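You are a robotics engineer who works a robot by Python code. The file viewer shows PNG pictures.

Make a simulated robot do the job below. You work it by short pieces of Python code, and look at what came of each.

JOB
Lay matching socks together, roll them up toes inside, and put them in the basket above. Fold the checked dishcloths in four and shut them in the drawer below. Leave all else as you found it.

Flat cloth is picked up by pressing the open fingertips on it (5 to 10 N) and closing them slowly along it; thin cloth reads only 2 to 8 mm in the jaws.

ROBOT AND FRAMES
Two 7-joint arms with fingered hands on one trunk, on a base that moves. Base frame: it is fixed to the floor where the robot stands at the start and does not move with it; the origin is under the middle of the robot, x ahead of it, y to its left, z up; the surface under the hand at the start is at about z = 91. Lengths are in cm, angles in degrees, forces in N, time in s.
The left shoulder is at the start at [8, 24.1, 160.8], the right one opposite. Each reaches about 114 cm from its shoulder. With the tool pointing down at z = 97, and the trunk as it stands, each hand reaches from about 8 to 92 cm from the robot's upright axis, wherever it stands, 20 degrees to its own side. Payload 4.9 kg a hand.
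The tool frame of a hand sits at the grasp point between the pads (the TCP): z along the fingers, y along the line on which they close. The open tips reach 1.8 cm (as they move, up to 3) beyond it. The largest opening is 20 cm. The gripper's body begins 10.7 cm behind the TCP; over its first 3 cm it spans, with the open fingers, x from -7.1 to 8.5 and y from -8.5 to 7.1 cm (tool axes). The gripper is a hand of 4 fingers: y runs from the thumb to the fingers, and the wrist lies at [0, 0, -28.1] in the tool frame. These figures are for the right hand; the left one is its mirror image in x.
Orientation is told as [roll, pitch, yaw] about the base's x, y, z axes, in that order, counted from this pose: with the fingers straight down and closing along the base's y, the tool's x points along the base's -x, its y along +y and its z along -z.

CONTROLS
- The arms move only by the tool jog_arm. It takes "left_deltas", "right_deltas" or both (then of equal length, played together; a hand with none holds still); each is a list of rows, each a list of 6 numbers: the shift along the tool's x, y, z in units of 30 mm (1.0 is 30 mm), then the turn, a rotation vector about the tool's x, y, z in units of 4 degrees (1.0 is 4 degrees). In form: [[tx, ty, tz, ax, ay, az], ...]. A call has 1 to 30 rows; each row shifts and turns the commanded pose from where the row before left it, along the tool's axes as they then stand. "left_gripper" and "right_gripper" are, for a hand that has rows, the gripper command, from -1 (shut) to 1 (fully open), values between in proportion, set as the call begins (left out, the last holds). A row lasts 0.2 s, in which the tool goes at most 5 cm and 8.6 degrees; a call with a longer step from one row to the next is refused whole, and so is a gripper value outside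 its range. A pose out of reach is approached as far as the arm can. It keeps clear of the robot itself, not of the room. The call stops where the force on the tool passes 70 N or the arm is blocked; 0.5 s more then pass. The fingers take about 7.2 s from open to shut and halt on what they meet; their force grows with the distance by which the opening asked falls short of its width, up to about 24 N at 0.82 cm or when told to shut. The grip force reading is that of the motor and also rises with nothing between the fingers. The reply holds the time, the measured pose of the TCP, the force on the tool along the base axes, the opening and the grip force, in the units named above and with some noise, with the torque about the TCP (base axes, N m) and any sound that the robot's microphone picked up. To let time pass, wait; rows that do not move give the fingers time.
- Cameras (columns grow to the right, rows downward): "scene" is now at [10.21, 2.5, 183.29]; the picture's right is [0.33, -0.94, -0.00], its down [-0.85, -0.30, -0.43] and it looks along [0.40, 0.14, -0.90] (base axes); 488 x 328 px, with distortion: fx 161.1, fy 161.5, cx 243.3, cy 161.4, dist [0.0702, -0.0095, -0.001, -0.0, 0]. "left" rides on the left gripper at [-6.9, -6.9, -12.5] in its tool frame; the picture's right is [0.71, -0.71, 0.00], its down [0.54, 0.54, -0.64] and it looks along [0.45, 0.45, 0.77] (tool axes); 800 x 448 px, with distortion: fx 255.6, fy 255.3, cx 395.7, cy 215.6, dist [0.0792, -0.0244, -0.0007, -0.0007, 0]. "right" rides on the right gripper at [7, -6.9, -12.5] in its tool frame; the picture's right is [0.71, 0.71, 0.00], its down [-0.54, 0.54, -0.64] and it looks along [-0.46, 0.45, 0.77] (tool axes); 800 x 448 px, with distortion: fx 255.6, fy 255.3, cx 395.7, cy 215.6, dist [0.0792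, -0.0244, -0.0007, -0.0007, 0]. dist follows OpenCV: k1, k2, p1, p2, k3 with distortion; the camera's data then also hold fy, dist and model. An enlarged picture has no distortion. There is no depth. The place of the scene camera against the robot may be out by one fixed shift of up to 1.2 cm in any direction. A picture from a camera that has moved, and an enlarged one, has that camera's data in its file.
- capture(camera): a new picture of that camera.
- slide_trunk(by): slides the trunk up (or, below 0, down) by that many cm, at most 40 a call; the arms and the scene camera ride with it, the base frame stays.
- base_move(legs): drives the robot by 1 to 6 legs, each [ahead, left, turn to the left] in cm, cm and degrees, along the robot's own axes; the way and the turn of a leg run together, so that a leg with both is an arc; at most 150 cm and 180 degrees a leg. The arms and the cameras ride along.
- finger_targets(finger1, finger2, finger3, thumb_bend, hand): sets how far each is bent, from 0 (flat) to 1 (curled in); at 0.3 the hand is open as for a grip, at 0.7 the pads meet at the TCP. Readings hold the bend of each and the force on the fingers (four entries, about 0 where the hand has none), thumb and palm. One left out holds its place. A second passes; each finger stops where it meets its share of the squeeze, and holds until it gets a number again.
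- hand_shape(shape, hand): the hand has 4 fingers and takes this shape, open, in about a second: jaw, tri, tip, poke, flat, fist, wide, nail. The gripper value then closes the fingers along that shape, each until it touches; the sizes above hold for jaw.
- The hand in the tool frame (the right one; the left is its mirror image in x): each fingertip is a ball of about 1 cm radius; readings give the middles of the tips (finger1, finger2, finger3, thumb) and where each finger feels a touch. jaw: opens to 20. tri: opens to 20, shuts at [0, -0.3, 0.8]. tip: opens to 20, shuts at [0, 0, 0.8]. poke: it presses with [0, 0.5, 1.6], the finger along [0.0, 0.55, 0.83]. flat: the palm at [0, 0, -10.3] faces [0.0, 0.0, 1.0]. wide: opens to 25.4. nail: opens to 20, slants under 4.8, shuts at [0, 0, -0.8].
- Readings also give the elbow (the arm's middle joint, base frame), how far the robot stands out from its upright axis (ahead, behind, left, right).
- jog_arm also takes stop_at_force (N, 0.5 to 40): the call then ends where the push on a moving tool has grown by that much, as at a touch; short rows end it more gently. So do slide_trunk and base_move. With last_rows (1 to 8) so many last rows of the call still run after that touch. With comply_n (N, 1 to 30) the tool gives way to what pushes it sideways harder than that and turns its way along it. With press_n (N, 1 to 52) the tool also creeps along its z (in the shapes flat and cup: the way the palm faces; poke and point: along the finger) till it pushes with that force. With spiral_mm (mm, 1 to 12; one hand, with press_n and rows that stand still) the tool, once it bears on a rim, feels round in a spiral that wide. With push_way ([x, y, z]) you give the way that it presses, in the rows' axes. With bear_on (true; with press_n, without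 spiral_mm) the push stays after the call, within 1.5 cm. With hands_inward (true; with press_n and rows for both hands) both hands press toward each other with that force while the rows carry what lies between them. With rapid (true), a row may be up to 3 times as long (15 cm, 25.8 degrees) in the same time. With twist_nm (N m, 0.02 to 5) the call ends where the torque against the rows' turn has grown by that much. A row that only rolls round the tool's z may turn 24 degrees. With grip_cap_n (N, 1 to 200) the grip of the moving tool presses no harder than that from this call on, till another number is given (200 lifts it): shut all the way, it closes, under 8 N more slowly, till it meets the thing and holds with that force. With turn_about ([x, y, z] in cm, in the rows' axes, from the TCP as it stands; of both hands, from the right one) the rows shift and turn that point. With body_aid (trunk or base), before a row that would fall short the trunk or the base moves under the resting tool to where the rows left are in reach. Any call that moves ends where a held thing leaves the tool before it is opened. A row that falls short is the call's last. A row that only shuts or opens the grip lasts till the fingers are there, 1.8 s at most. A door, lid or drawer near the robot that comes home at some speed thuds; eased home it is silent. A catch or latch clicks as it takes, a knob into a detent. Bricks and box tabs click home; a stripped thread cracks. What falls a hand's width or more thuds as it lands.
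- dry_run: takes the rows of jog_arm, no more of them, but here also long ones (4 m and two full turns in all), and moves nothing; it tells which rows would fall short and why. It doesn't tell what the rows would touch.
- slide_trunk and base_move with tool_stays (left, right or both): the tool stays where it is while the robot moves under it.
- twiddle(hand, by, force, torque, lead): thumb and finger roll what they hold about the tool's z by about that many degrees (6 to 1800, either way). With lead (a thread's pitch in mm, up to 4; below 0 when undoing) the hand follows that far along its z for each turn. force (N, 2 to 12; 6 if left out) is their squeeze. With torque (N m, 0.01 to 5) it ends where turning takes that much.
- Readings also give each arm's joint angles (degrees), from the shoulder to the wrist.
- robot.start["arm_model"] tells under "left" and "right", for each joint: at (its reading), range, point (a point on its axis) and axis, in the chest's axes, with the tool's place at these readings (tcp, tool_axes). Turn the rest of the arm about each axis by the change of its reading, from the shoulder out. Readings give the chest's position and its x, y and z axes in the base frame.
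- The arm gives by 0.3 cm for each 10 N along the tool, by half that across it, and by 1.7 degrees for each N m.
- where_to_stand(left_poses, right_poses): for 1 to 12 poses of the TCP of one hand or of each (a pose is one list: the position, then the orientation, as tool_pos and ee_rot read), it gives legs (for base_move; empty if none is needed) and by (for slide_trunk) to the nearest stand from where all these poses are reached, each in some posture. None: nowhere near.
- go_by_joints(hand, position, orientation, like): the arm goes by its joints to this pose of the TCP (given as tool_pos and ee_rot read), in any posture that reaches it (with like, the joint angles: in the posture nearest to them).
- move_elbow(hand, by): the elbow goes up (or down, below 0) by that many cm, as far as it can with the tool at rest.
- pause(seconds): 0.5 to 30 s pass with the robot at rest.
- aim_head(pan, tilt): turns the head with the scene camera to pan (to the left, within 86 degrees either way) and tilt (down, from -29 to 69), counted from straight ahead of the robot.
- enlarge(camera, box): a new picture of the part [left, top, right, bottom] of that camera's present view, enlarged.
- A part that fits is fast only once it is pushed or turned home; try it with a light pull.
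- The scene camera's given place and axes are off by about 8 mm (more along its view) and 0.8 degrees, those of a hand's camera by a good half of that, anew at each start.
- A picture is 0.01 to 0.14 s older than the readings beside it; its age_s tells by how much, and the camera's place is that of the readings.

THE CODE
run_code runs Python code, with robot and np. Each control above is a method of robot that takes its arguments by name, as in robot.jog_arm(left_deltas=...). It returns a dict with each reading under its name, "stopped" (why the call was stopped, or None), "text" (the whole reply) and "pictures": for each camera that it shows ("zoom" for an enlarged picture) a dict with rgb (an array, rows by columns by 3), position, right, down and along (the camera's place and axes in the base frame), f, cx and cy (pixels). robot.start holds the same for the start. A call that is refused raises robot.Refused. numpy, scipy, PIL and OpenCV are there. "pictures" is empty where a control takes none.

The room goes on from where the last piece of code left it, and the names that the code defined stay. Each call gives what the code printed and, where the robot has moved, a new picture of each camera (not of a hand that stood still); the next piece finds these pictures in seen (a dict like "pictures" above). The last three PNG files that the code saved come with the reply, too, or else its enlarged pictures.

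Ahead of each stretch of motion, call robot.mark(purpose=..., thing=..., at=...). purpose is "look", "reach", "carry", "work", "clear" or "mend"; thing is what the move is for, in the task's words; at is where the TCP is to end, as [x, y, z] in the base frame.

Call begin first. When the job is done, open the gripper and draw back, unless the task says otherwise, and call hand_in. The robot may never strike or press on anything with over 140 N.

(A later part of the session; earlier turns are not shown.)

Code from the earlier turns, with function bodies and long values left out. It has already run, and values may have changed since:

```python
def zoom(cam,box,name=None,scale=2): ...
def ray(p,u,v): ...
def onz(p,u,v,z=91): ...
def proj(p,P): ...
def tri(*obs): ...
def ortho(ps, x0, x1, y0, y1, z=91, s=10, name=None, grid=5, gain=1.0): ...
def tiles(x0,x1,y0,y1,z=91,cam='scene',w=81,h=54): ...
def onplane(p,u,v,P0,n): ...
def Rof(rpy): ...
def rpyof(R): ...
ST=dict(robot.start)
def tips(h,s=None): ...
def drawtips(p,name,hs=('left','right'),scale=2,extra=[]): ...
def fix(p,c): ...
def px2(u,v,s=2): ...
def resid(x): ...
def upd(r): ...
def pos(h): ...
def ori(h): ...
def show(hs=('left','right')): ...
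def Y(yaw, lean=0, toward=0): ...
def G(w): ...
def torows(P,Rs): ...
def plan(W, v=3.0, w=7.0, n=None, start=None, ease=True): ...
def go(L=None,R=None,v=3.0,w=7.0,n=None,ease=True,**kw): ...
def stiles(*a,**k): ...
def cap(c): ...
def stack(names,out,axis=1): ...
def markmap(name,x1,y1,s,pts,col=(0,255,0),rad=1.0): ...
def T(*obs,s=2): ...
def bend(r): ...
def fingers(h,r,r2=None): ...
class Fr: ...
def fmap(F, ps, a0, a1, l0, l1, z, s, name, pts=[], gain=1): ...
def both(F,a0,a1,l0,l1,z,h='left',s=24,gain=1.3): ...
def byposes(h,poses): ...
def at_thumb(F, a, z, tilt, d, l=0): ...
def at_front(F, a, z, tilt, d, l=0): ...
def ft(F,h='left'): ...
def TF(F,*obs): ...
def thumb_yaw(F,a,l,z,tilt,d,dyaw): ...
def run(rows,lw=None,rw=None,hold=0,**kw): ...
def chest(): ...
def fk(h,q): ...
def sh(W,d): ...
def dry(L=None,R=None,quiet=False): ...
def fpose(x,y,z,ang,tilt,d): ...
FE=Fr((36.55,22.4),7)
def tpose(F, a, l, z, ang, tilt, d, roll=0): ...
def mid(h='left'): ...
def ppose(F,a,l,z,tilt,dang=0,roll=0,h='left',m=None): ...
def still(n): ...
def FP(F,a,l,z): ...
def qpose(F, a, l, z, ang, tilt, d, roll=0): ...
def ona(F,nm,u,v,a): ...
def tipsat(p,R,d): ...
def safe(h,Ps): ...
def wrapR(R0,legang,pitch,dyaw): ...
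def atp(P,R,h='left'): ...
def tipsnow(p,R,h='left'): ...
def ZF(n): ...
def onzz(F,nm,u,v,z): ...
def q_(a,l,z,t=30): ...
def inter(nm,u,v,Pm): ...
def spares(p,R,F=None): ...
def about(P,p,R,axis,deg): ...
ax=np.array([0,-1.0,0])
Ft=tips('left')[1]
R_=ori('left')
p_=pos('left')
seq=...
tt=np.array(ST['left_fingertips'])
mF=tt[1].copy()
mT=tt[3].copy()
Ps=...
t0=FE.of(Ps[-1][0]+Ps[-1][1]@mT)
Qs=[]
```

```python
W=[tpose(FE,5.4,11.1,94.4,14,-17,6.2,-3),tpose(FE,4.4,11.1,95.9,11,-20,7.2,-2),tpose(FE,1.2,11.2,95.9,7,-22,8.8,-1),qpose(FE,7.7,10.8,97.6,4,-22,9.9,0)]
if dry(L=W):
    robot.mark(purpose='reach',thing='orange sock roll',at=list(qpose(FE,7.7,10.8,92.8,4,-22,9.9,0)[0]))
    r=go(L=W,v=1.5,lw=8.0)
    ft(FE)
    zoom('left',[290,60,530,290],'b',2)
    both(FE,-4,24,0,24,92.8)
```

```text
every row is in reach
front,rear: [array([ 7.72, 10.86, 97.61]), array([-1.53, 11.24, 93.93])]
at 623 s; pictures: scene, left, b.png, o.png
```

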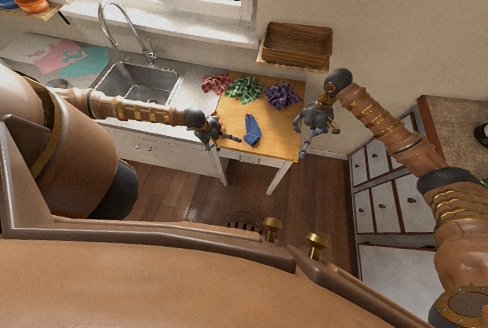

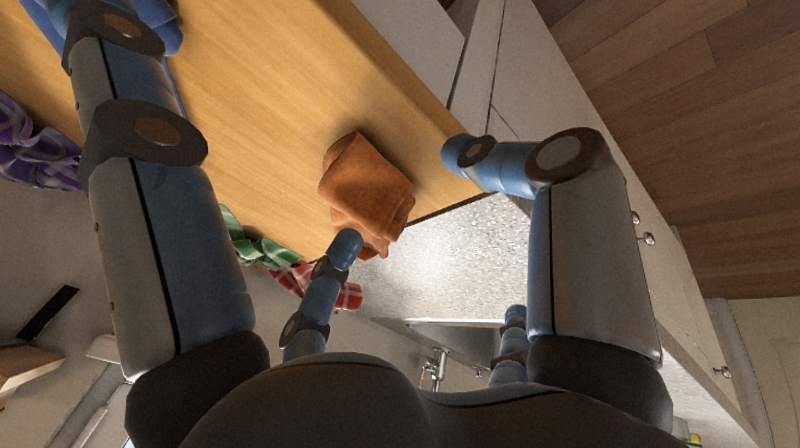

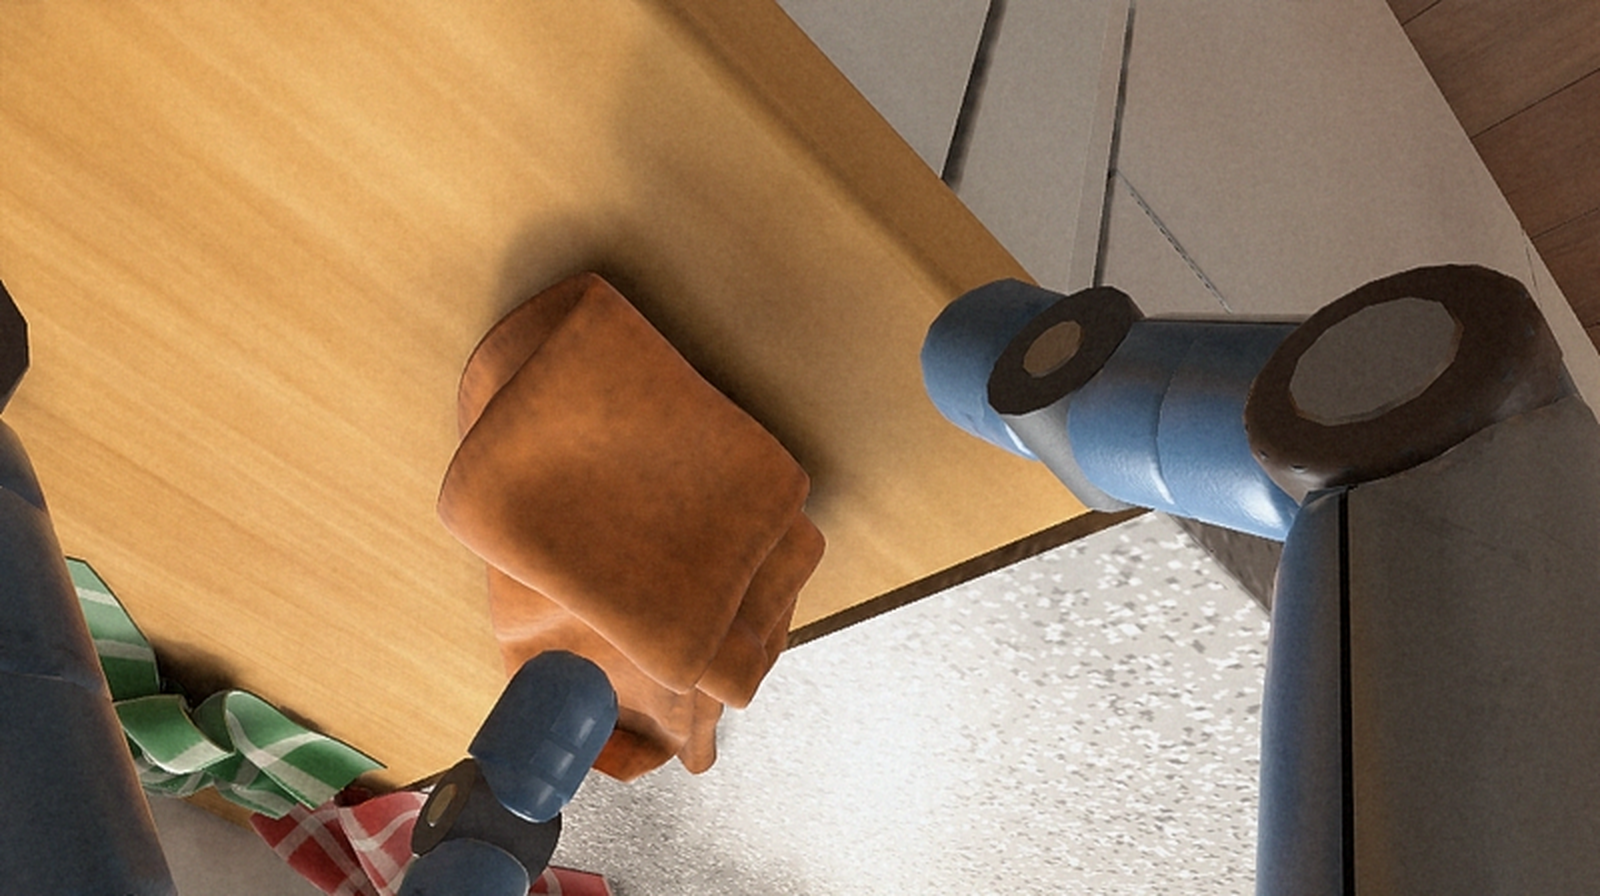

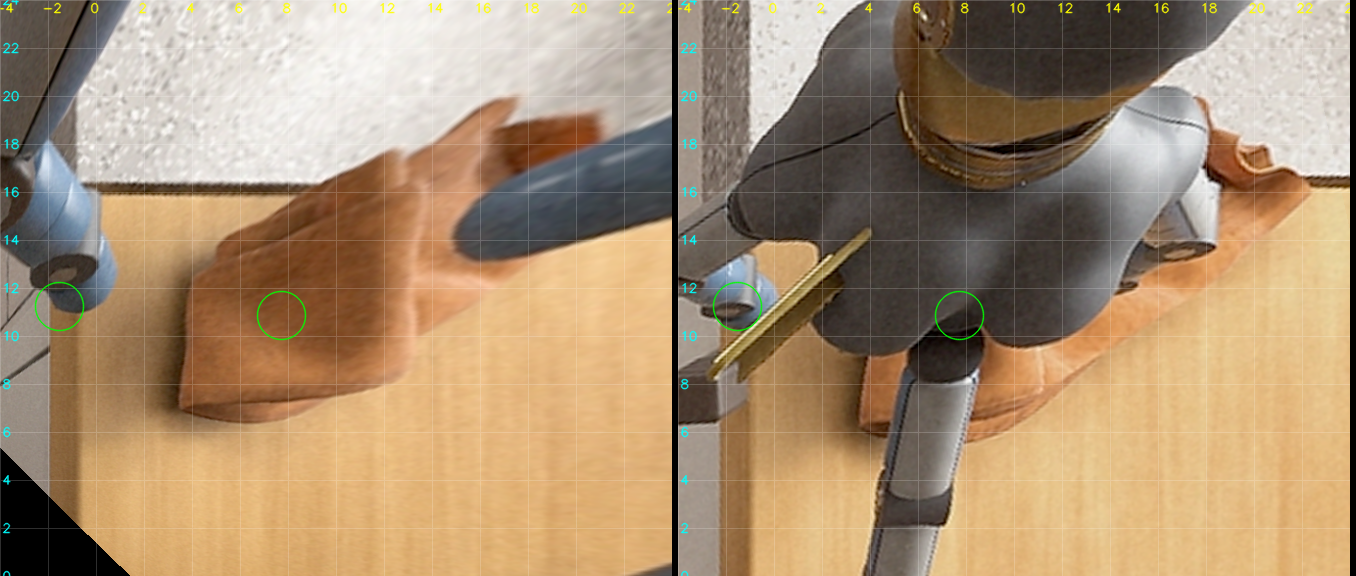

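```python
W=[qpose(FE,8.1,10.9,96.2,4,-22,10.5,0),qpose(FE,8.1,10.9,93.6,4,-22,10.5,0),qpose(FE,8.1,10.9,92.85,4,-22,10.5,0)]
if dry(L=W):
    r=go(L=W,v=1.2,lw=8.6,hold=2)
    ft(FE); show(['left'])
    zoom('left',[290,60,530,290],'b',2)
    zoom('scene',[195,110,245,160],'a',2)
```

```text
every row is in reach
front,rear: [array([ 8.25, 10.84, 93.27]), array([-1.71, 11.32, 89.17])]
t 625.1 stopped None
  left p [38.14, 33.83, 91.91] rpy [23.0, -0.2, -86.1] F [-1.4, -0.8, 9.1] w 8.66 g 0.0 ff [0.0, 0.0, 0.0, 0.0, 0.1, 0.1]
     j [76.2, 74.3, -131.5, 124.2, 26.7, -60.2, 76.6] elb [6.4, 64.4, 135.8] tips [[-14.29, 0.0, -1.11], [-0.03, 5.4, 0.81], [14.59, 0.04, -1.36], [-0.07, -5.38, 0.69]]
at 625 s; pictures: scene, left, b.png, a.png
```

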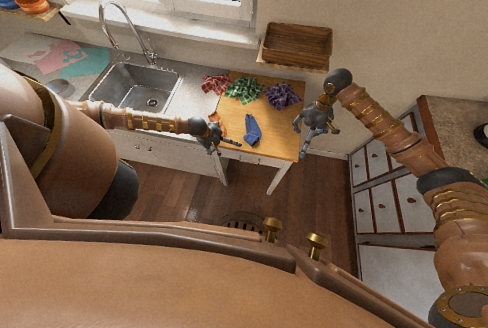

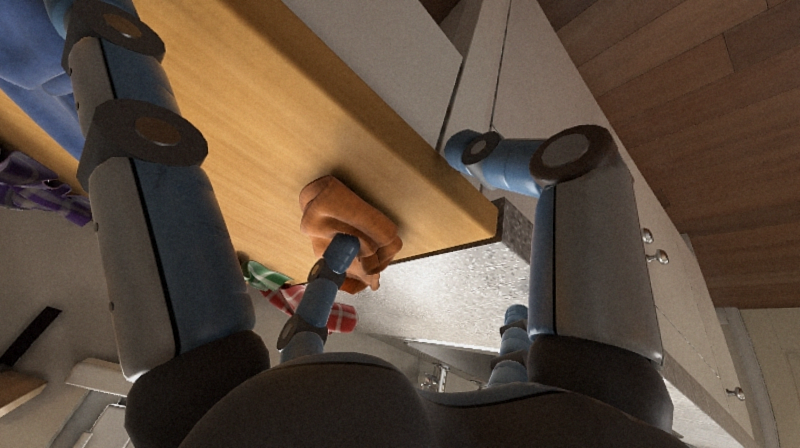

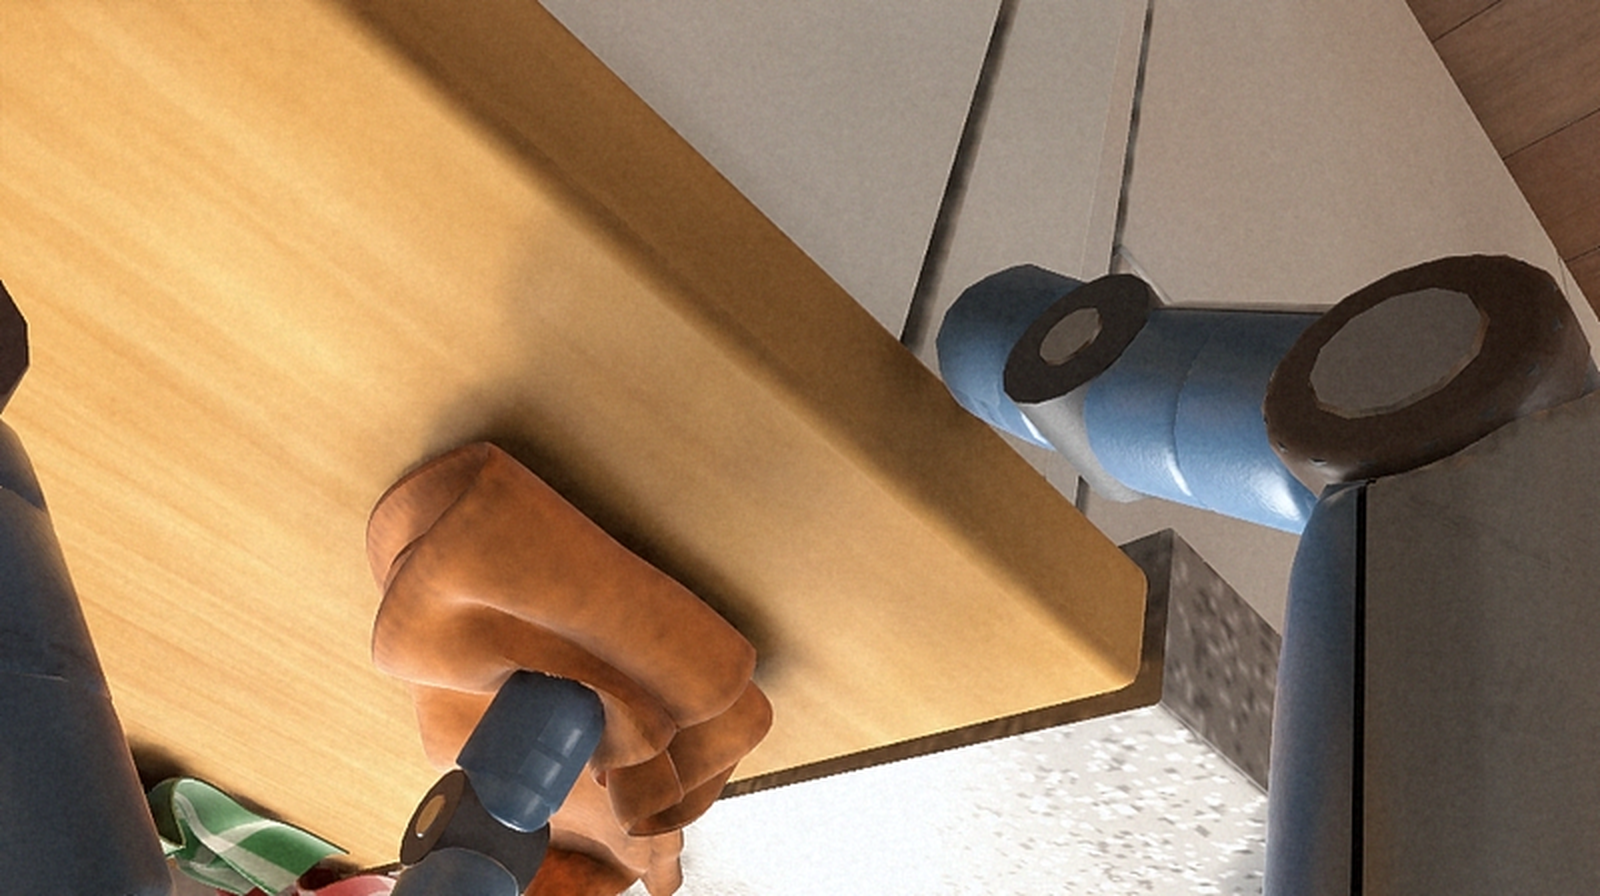

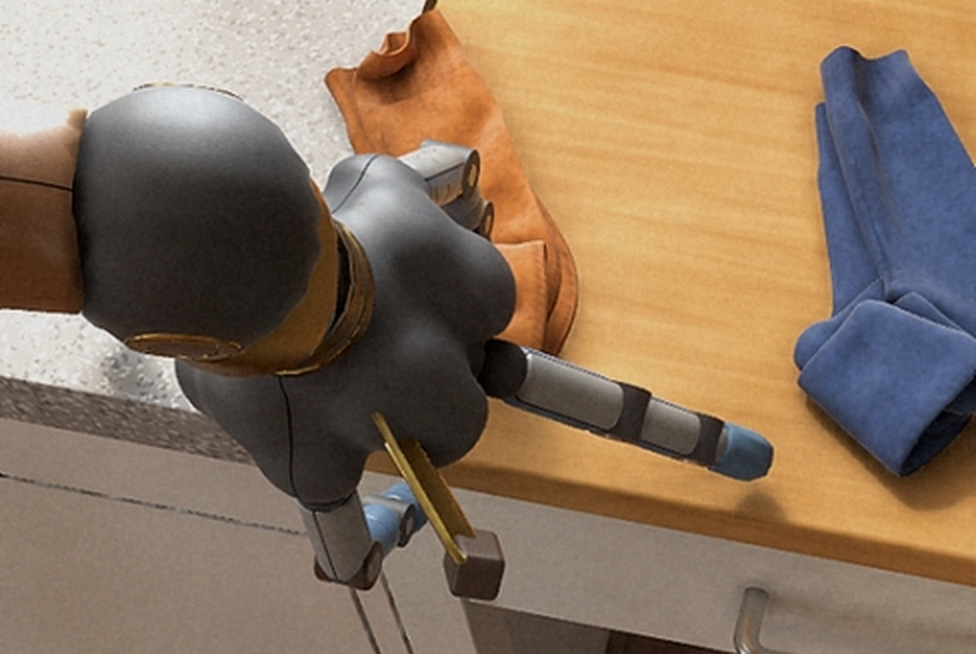

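```python
A_=[7.7,6.8,5.8,4.7,3.6,2.6,1.7,1.2]
Ps=[qpose(FE,a,10.85,93.1,4-0.4*i,-22-0.7*i,10.5,0) for i,a in enumerate(A_)]
Qs=[qpose(FE,1.2,10.85,93.05,1,max(-27-1.7*(i+1),-42),10.5-0.55*(i+1),0) for i in range(10)]
for p,R in Qs[::3]: print(spares(p,R))
if dry(L=Ps+Qs):
    robot.mark(purpose='work',thing='orange sock roll',at=list(Qs[-1][0]))
    r=run(safe('left',Ps)); ft(FE)
    zoom('left',[290,60,530,290],'c',2)
    if not r['bad']:
        r=run(safe('left',Qs),lw=3.1,hold=1)
    ft(FE); show(['left'])
    zoom('left',[290,60,530,290],'b',2)
    zoom('scene',[195,110,245,160],'a',2)
```

```text
[array([-5.7, -3.1, 92.5]), array([-2.6, 25.9, 92.5])]
[array([-4.9, -3.2, 92.5]), array([-1.9, 25.9, 92.5])]
[array([-4.2, -3.3, 92.6]), array([-1.2, 25.8, 92.6])]
[array([-3.6, -3.3, 92.9]), array([-0.5, 25.7, 92.9])]
every row is in reach
max step 1.0830227552532001 1.0245241113564376
front,rear: [array([ 1.31, 10.73, 93.22]), array([-8.16, 11.65, 88.5 ])]
max step 0.2893412745647306 1.7029384211911278
front,rear: [array([ 1.91, 10.93, 93.2 ]), array([-2.7 , 11.42, 89.42])]
t 629.9 stopped None
  left p [33.82, 33.38, 91.73] rpy [41.3, 0.0, -89.0] F [0.1, -2.2, 3.7] w 3.65 g 4.3 ff [0.0, 0.0, 0.1, 0.0, 0.1, 0.1]
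     j [92.9, 67.3, -145.2, 129.5, -10.2, -55.7, 81.3] elb [-6.3, 64.1, 130.2] tips [[-14.15, 0.02, -0.98], [0.04, 3.44, 1.07], [14.23, 0.02, -1.08], [0.05, -2.53, 0.85]]
at 630 s; pictures: scene, left, c.png, b.png, a.png
```

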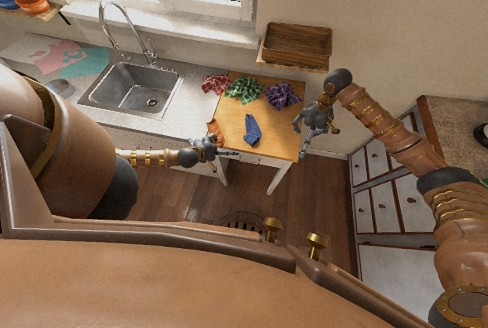

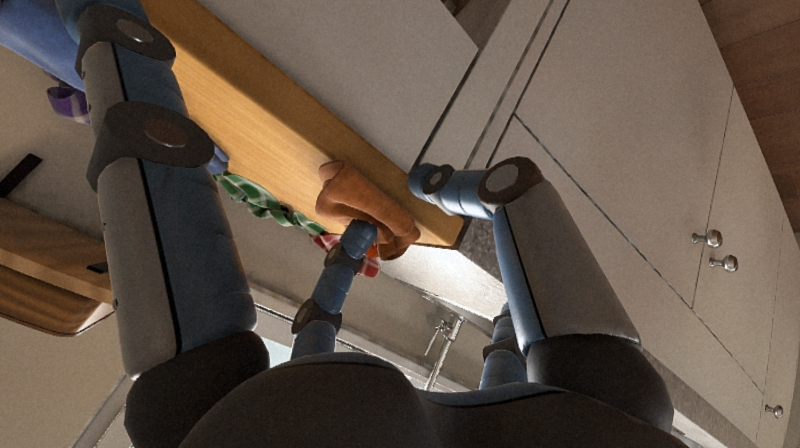

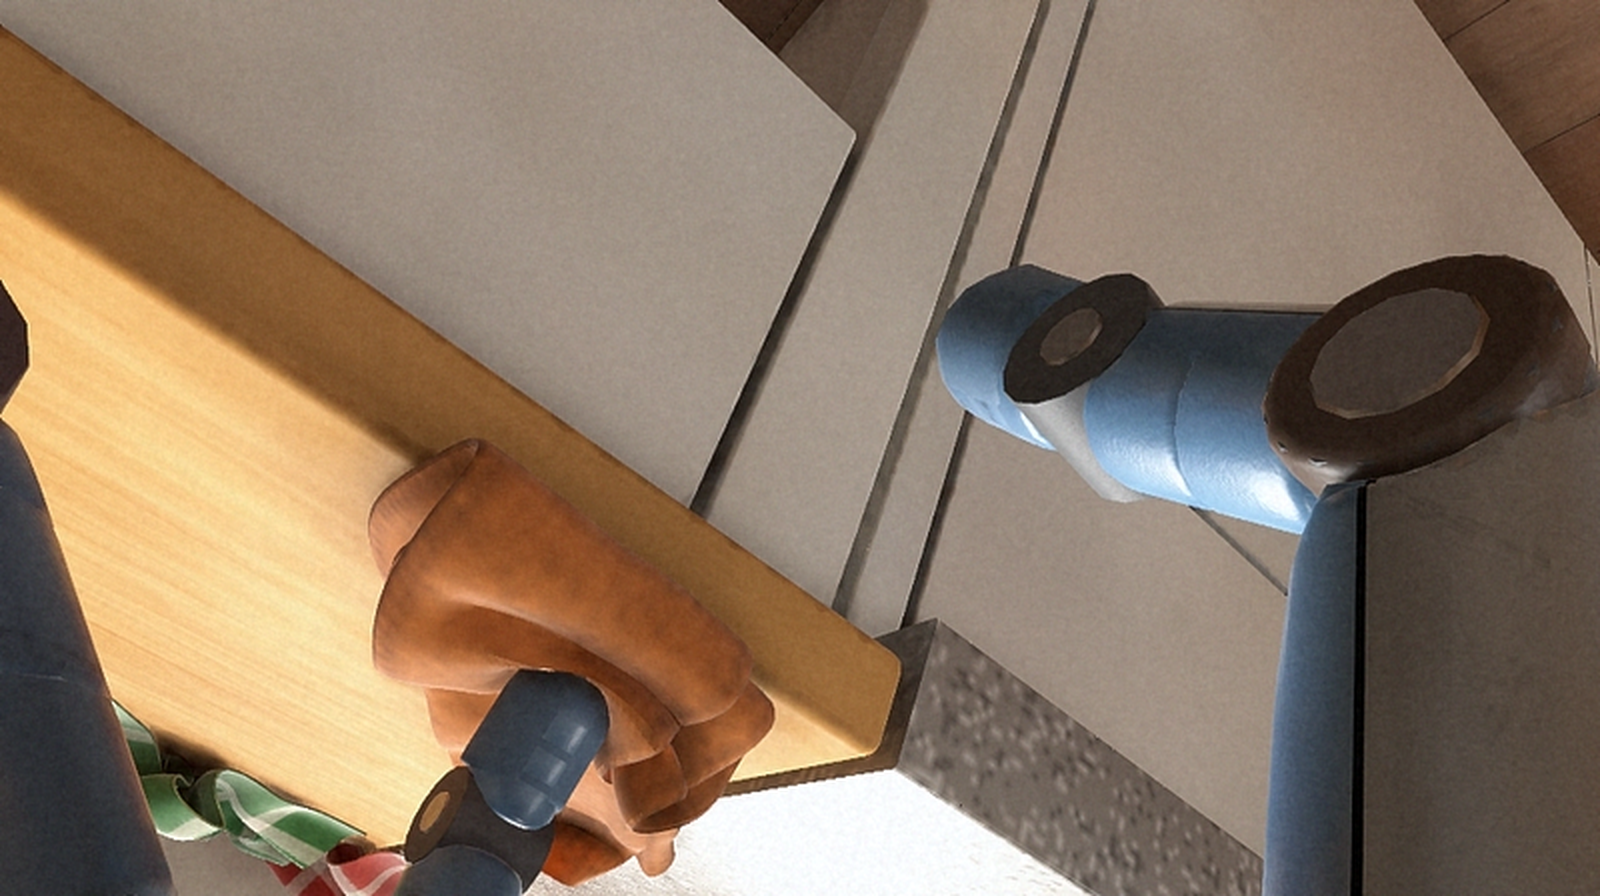

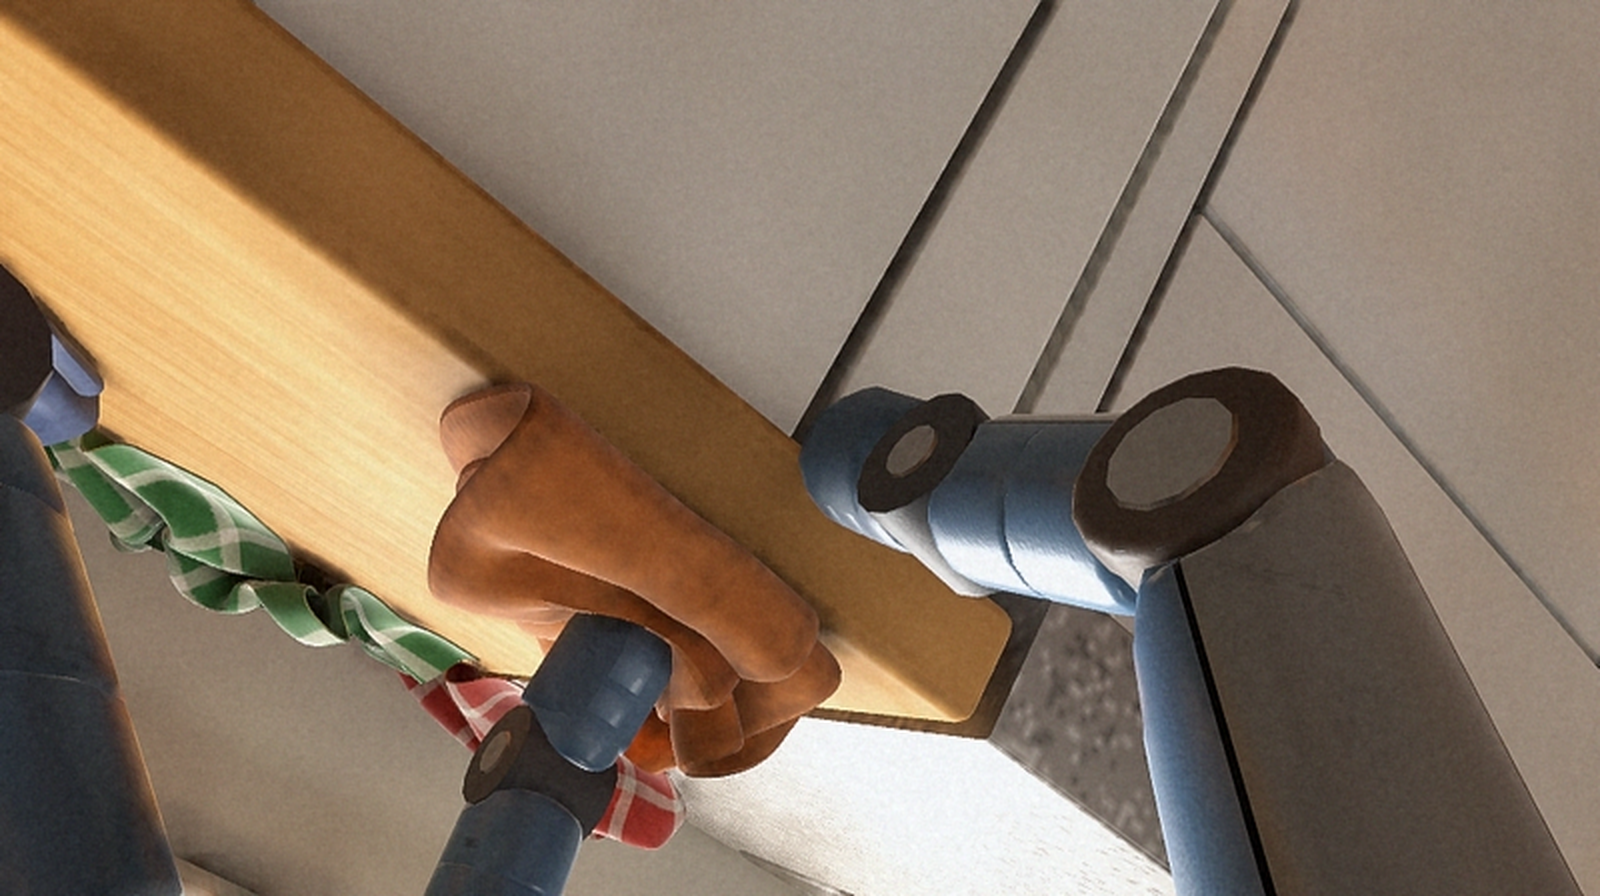

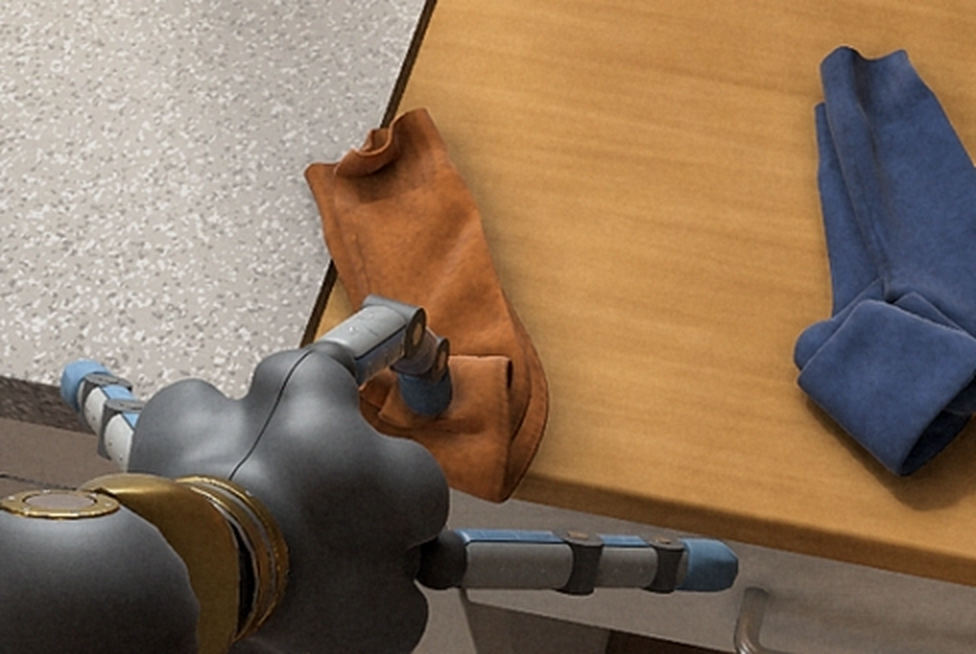

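```python
print('fold R',TF(FE,('b',527,385),('a',501,501)))
print('fold mid',[np.round(ona(FE,'b',690,510,a),1) for a in (-0.5,-1,-1.5,-2,-2.5)])
print('fold L',[np.round(ona(FE,'b',815,625,a),1) for a in (-0.5,-1,-1.5,-2,-2.5)])
both(FE,-6,22,0,24,92.2)
```

```text
fold R (array([-1.8 ,  6.72, 91.5 ]), [0.24, 0.24])
fold mid [array([-0.5, 10.3, 91.2]), array([-1. , 10.1, 91.3]), array([-1.5, 10. , 91.5]), array([-2. ,  9.8, 91.7]), array([-2.5,  9.7, 91.9])]
fold L [array([-0.5, 13.2, 91.5]), array([-1. , 13. , 91.7]), array([-1.5, 12.7, 91.8]), array([-2. , 12.5, 92. ]), array([-2.5, 12.2, 92.2])]
at 630 s; pictures: o.png
```

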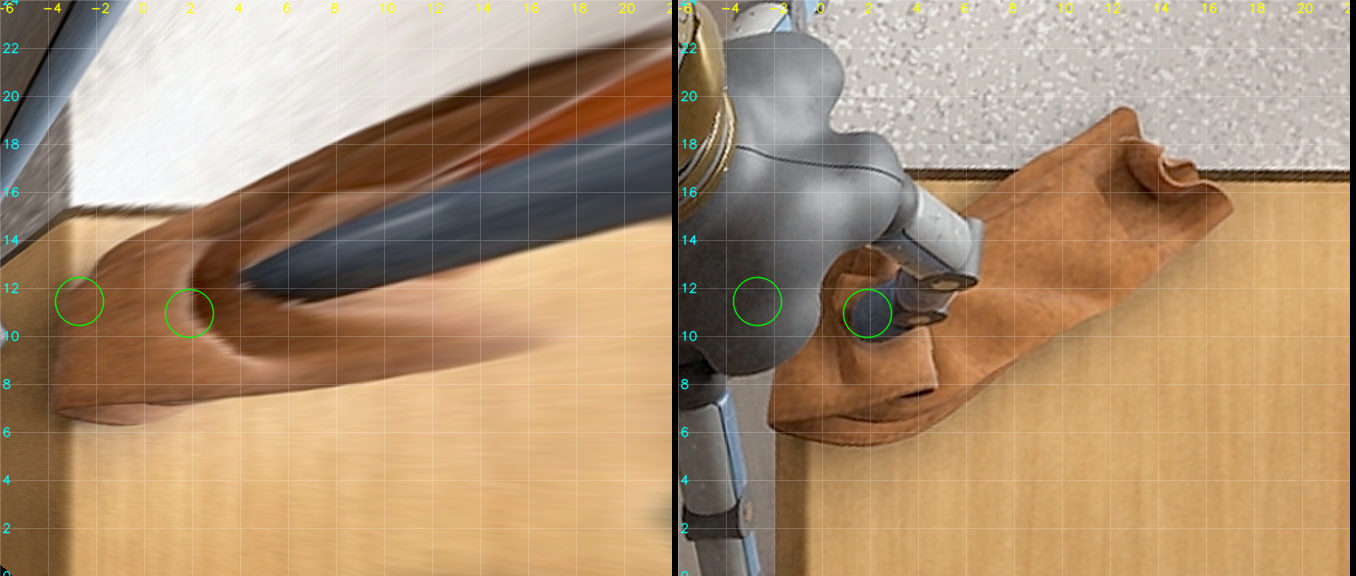

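```python
Ps=[]
for i in range(1,6):
    m=np.array([0,3.44-0.25*i,1.07-0.09*i])
    Ps.append(ppose(FE,max(1.9-0.45*i,0.85),10.8,93.2,-42,-6,0,m=m))
if dry(L=Ps):
    r=run(safe('left',Ps),lw=1.5,hold=1)
    ft(FE); show(['left'])
    zoom('left',[290,60,530,290],'b',2)
    zoom('scene',[195,110,245,160],'a',2)
```

```text
every row is in reach
max step 0.2657066051117307 0.7000000000000042
front,rear: [array([ 0.61, 10.79, 93.  ]), array([-1.54, 11.07, 91.35])]
t 631.8 stopped None
  left p [34.14, 33.16, 92.27] rpy [41.9, 0.1, -89.0] F [-0.4, -0.3, 4.6] w 1.82 g 7.9 ff [0.1, 0.1, 0.0, 0.0, 0.0, 0.1]
     j [92.9, 67.2, -144.8, 129.9, -10.3, -56.1, 81.1] elb [-6.3, 64.1, 130.1] tips [[-13.71, -0.04, -0.57], [0.0, 1.75, 0.59], [13.78, -0.03, -0.59], [0.05, -0.96, 0.37]]
at 632 s; pictures: scene, left, b.png, a.png
```

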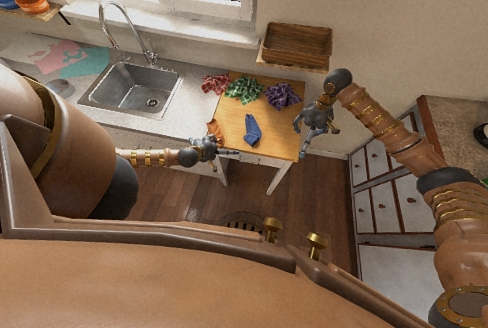

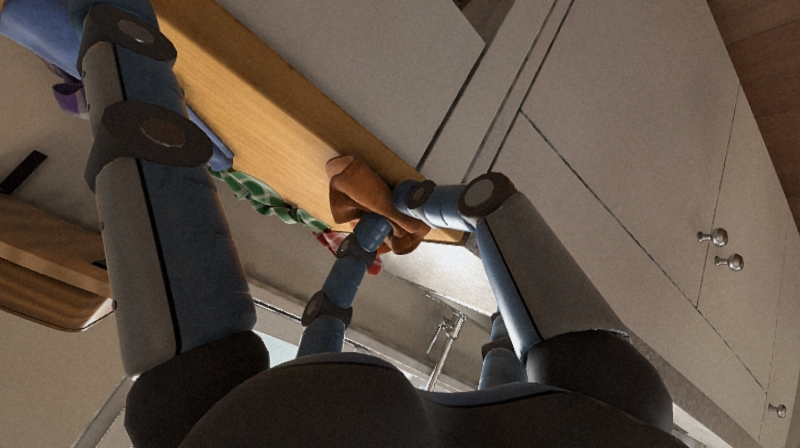

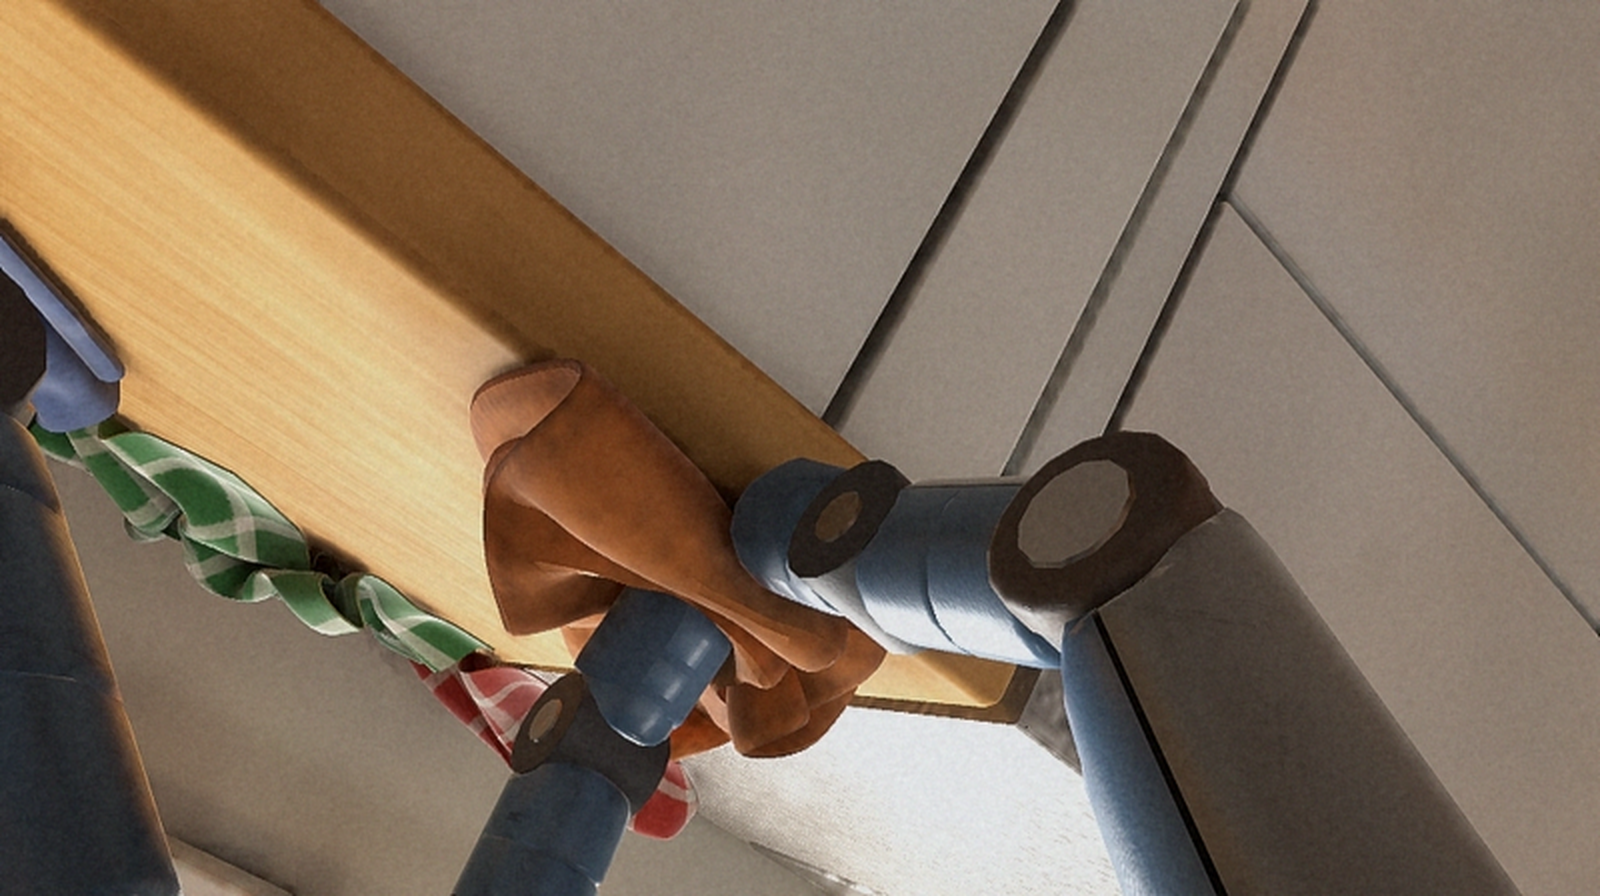

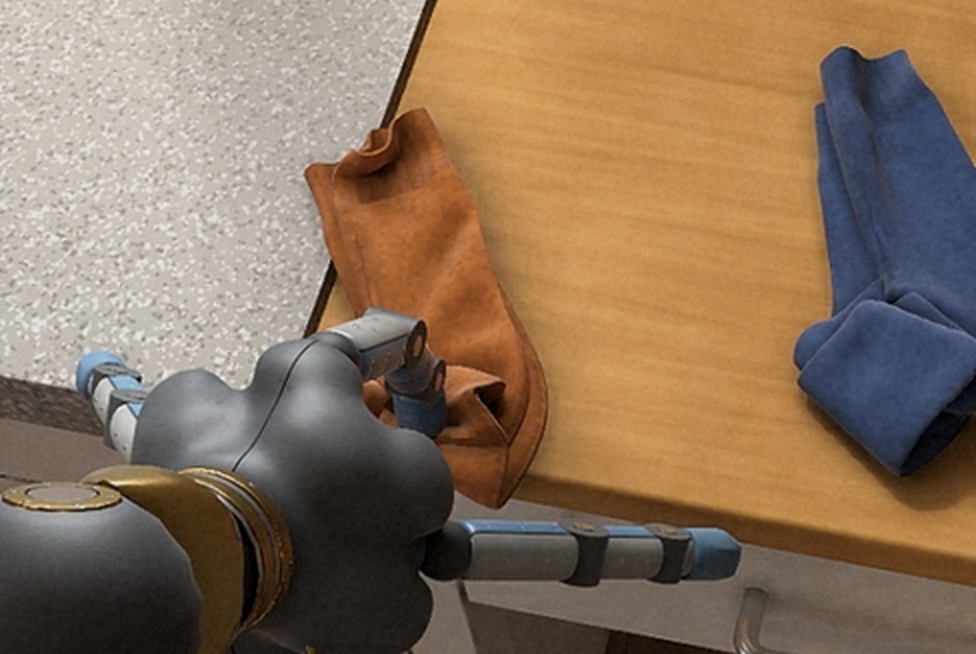

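```python
seq=[(-0.45,10.95,92.6,-35,-6,0),(-0.35,10.95,93.2,-28,-5,0),(0.1,11.05,94.0,-21,-3,0),(0.7,11.2,94.8,-14,-1,-1),(1.5,11.35,95.5,-7,2,-2),(2.4,11.55,96.0,0,5,-3),(3.4,11.75,96.3,7,8,-4),(4.4,11.95,96.3,14,11,-4),(5.3,12.15,96.15,21,14,-4),(6.1,12.35,95.9,28,17,-4),(6.7,12.5,95.55,35,19,-4),(7.1,12.6,95.2,41,20,-4)]
Ps=[ppose(FE,a,l,z,t,da,ro) for a,l,z,t,da,ro in seq]
if dry(L=Ps):
    robot.mark(purpose='work',thing='orange sock roll',at=list(Ps[-1][0]))
    r=run(safe('left',Ps[:2]))
    r=upd(robot.finger_targets(hand='left',finger1=0,finger3=0,finger2=0.72,thumb_bend=0.73)); print(np.round(ST['left_fingertips'],2))
    Ps=[ppose(FE,a,l,z,t,da,ro) for a,l,z,t,da,ro in seq]
    r=run(safe('left',Ps[2:7]))
    ft(FE); show(['left'])
    zoom('left',[290,60,530,290],'b',2)
    zoom('scene',[195,110,245,160],'a',2)
```

```text
every row is in reach
max step 0.6832284096532013 7.070979835191189
[[-13.06  -0.01  -0.17]
 [ -0.11   1.92   0.99]
 [ 12.96   0.03  -0.02]
 [  0.03  -0.72   0.71]]
max step 1.3435365195041853 7.608409266714904
front,rear: [array([ 4.51, 11.96, 95.85]), array([ 2.25, 11.73, 96.53])]
t 635.6 stopped None
  left p [37.98, 34.46, 97.16] rpy [-6.9, -4.0, -74.8] F [-1.2, -1.0, 1.1] w 11.51 g 0.1 ff [0.0, 0.0, 0.0, 0.1, 0.0, 0.0]
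     j [67.8, 82.4, -118.9, 112.3, 79.1, -66.2, 62.1] elb [13.4, 63.5, 142.7] tips [[-13.0, 0.05, -0.05], [0.02, 1.77, 1.11], [13.12, -0.02, -0.09], [0.07, -0.56, 0.7]]
at 636 s; pictures: scene, left, b.png, a.png
```

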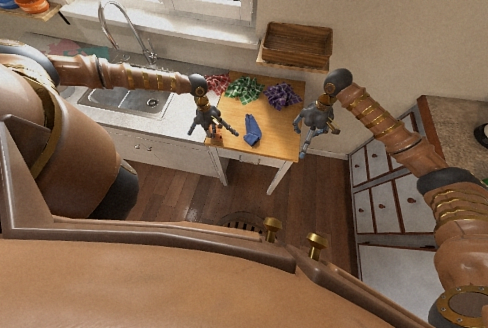

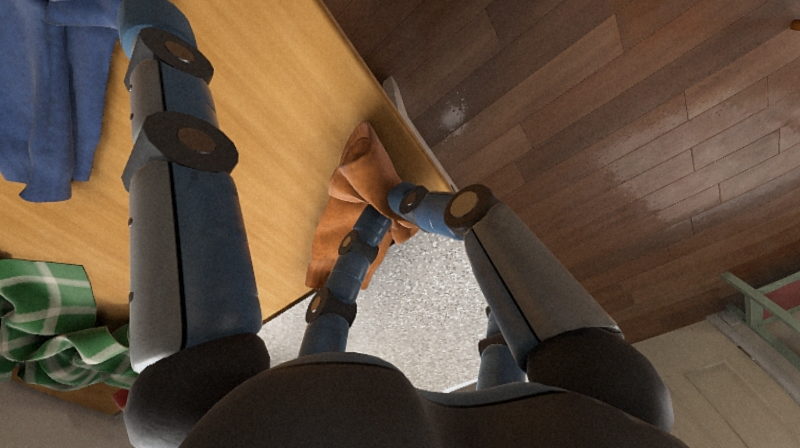

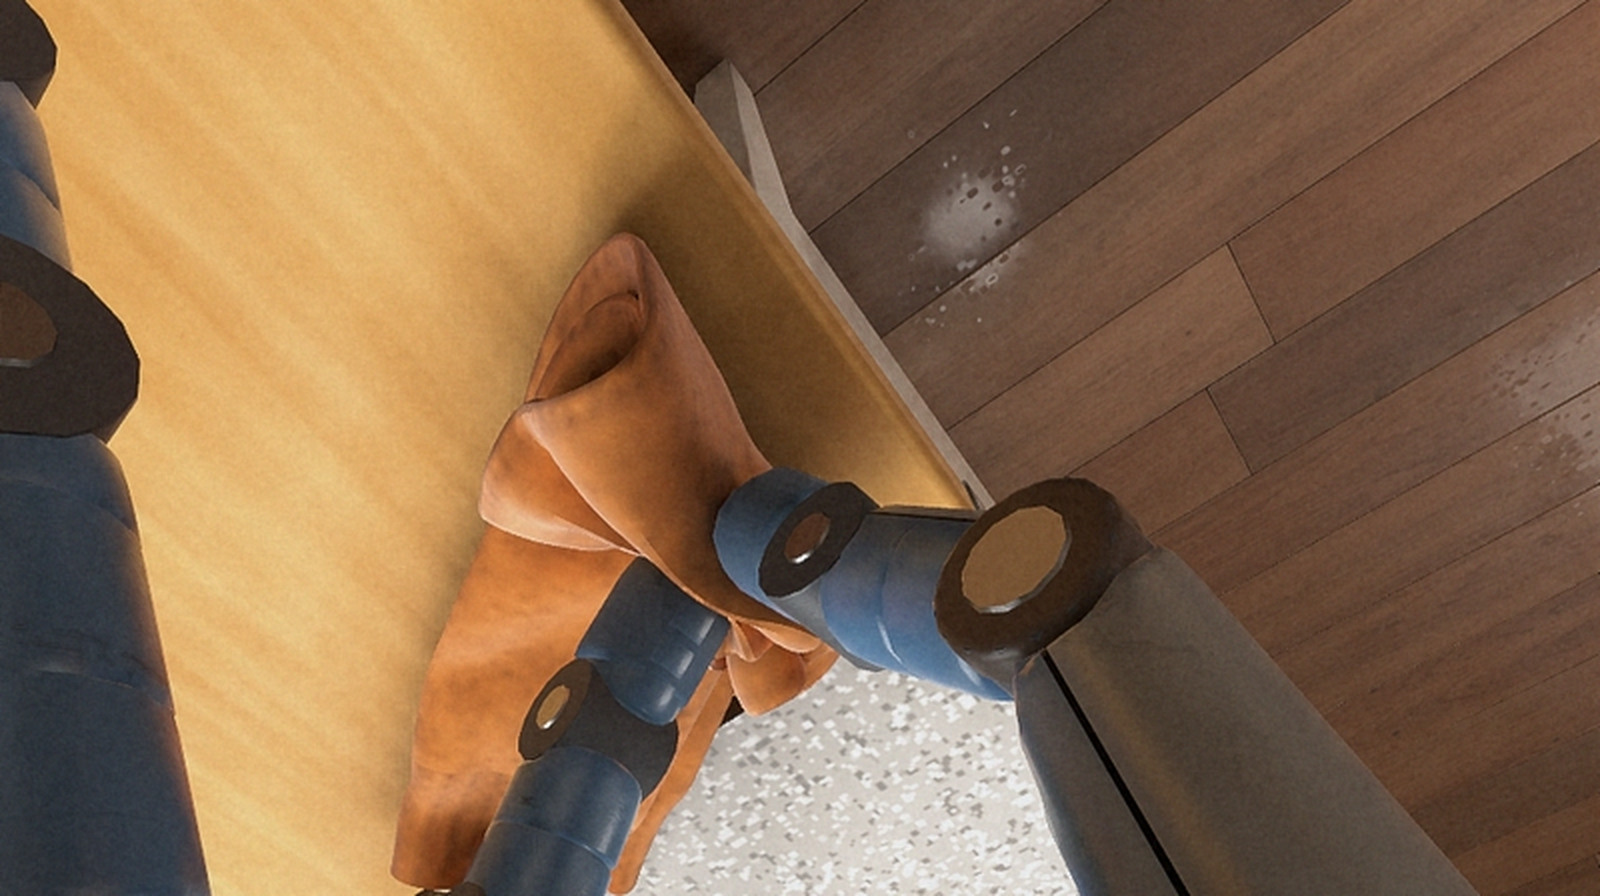

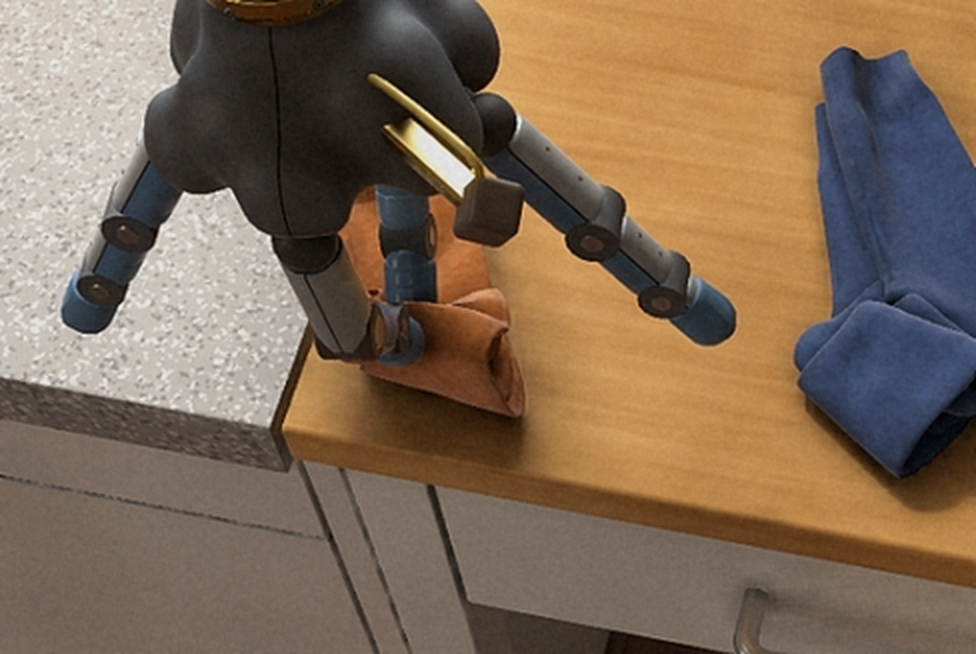

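```python
print('foldA R',TF(FE,('b',483,515),('a',500,291)))
print('hingeB R',TF(FE,('b',525,408),('a',508,327)))
print('hingeC R',TF(FE,('b',628,235),('a',521,415)))
print('foldA L',[np.round(onzz(FE,'b',750,712,z),1) for z in (93,94,95,96)])
zoom('left',[340,110,440,240],'c',2)
zoom('scene',[210,130,228,146],'d',2)
```

```text
foldA R (array([ 8.14,  9.56, 91.99]), [0.4, 0.4])
hingeB R (array([ 5.  ,  8.03, 94.2 ]), [0.36, 0.36])
hingeC R (array([ 2.25,  7.13, 91.72]), [0.48, 0.48])
foldA L [array([ 6.4, 16.9, 93. ]), array([ 5.9, 16.2, 94. ]), array([ 5.5, 15.6, 95. ]), array([ 5. , 14.9, 96. ])]
at 636 s; pictures: c.png, d.png
```

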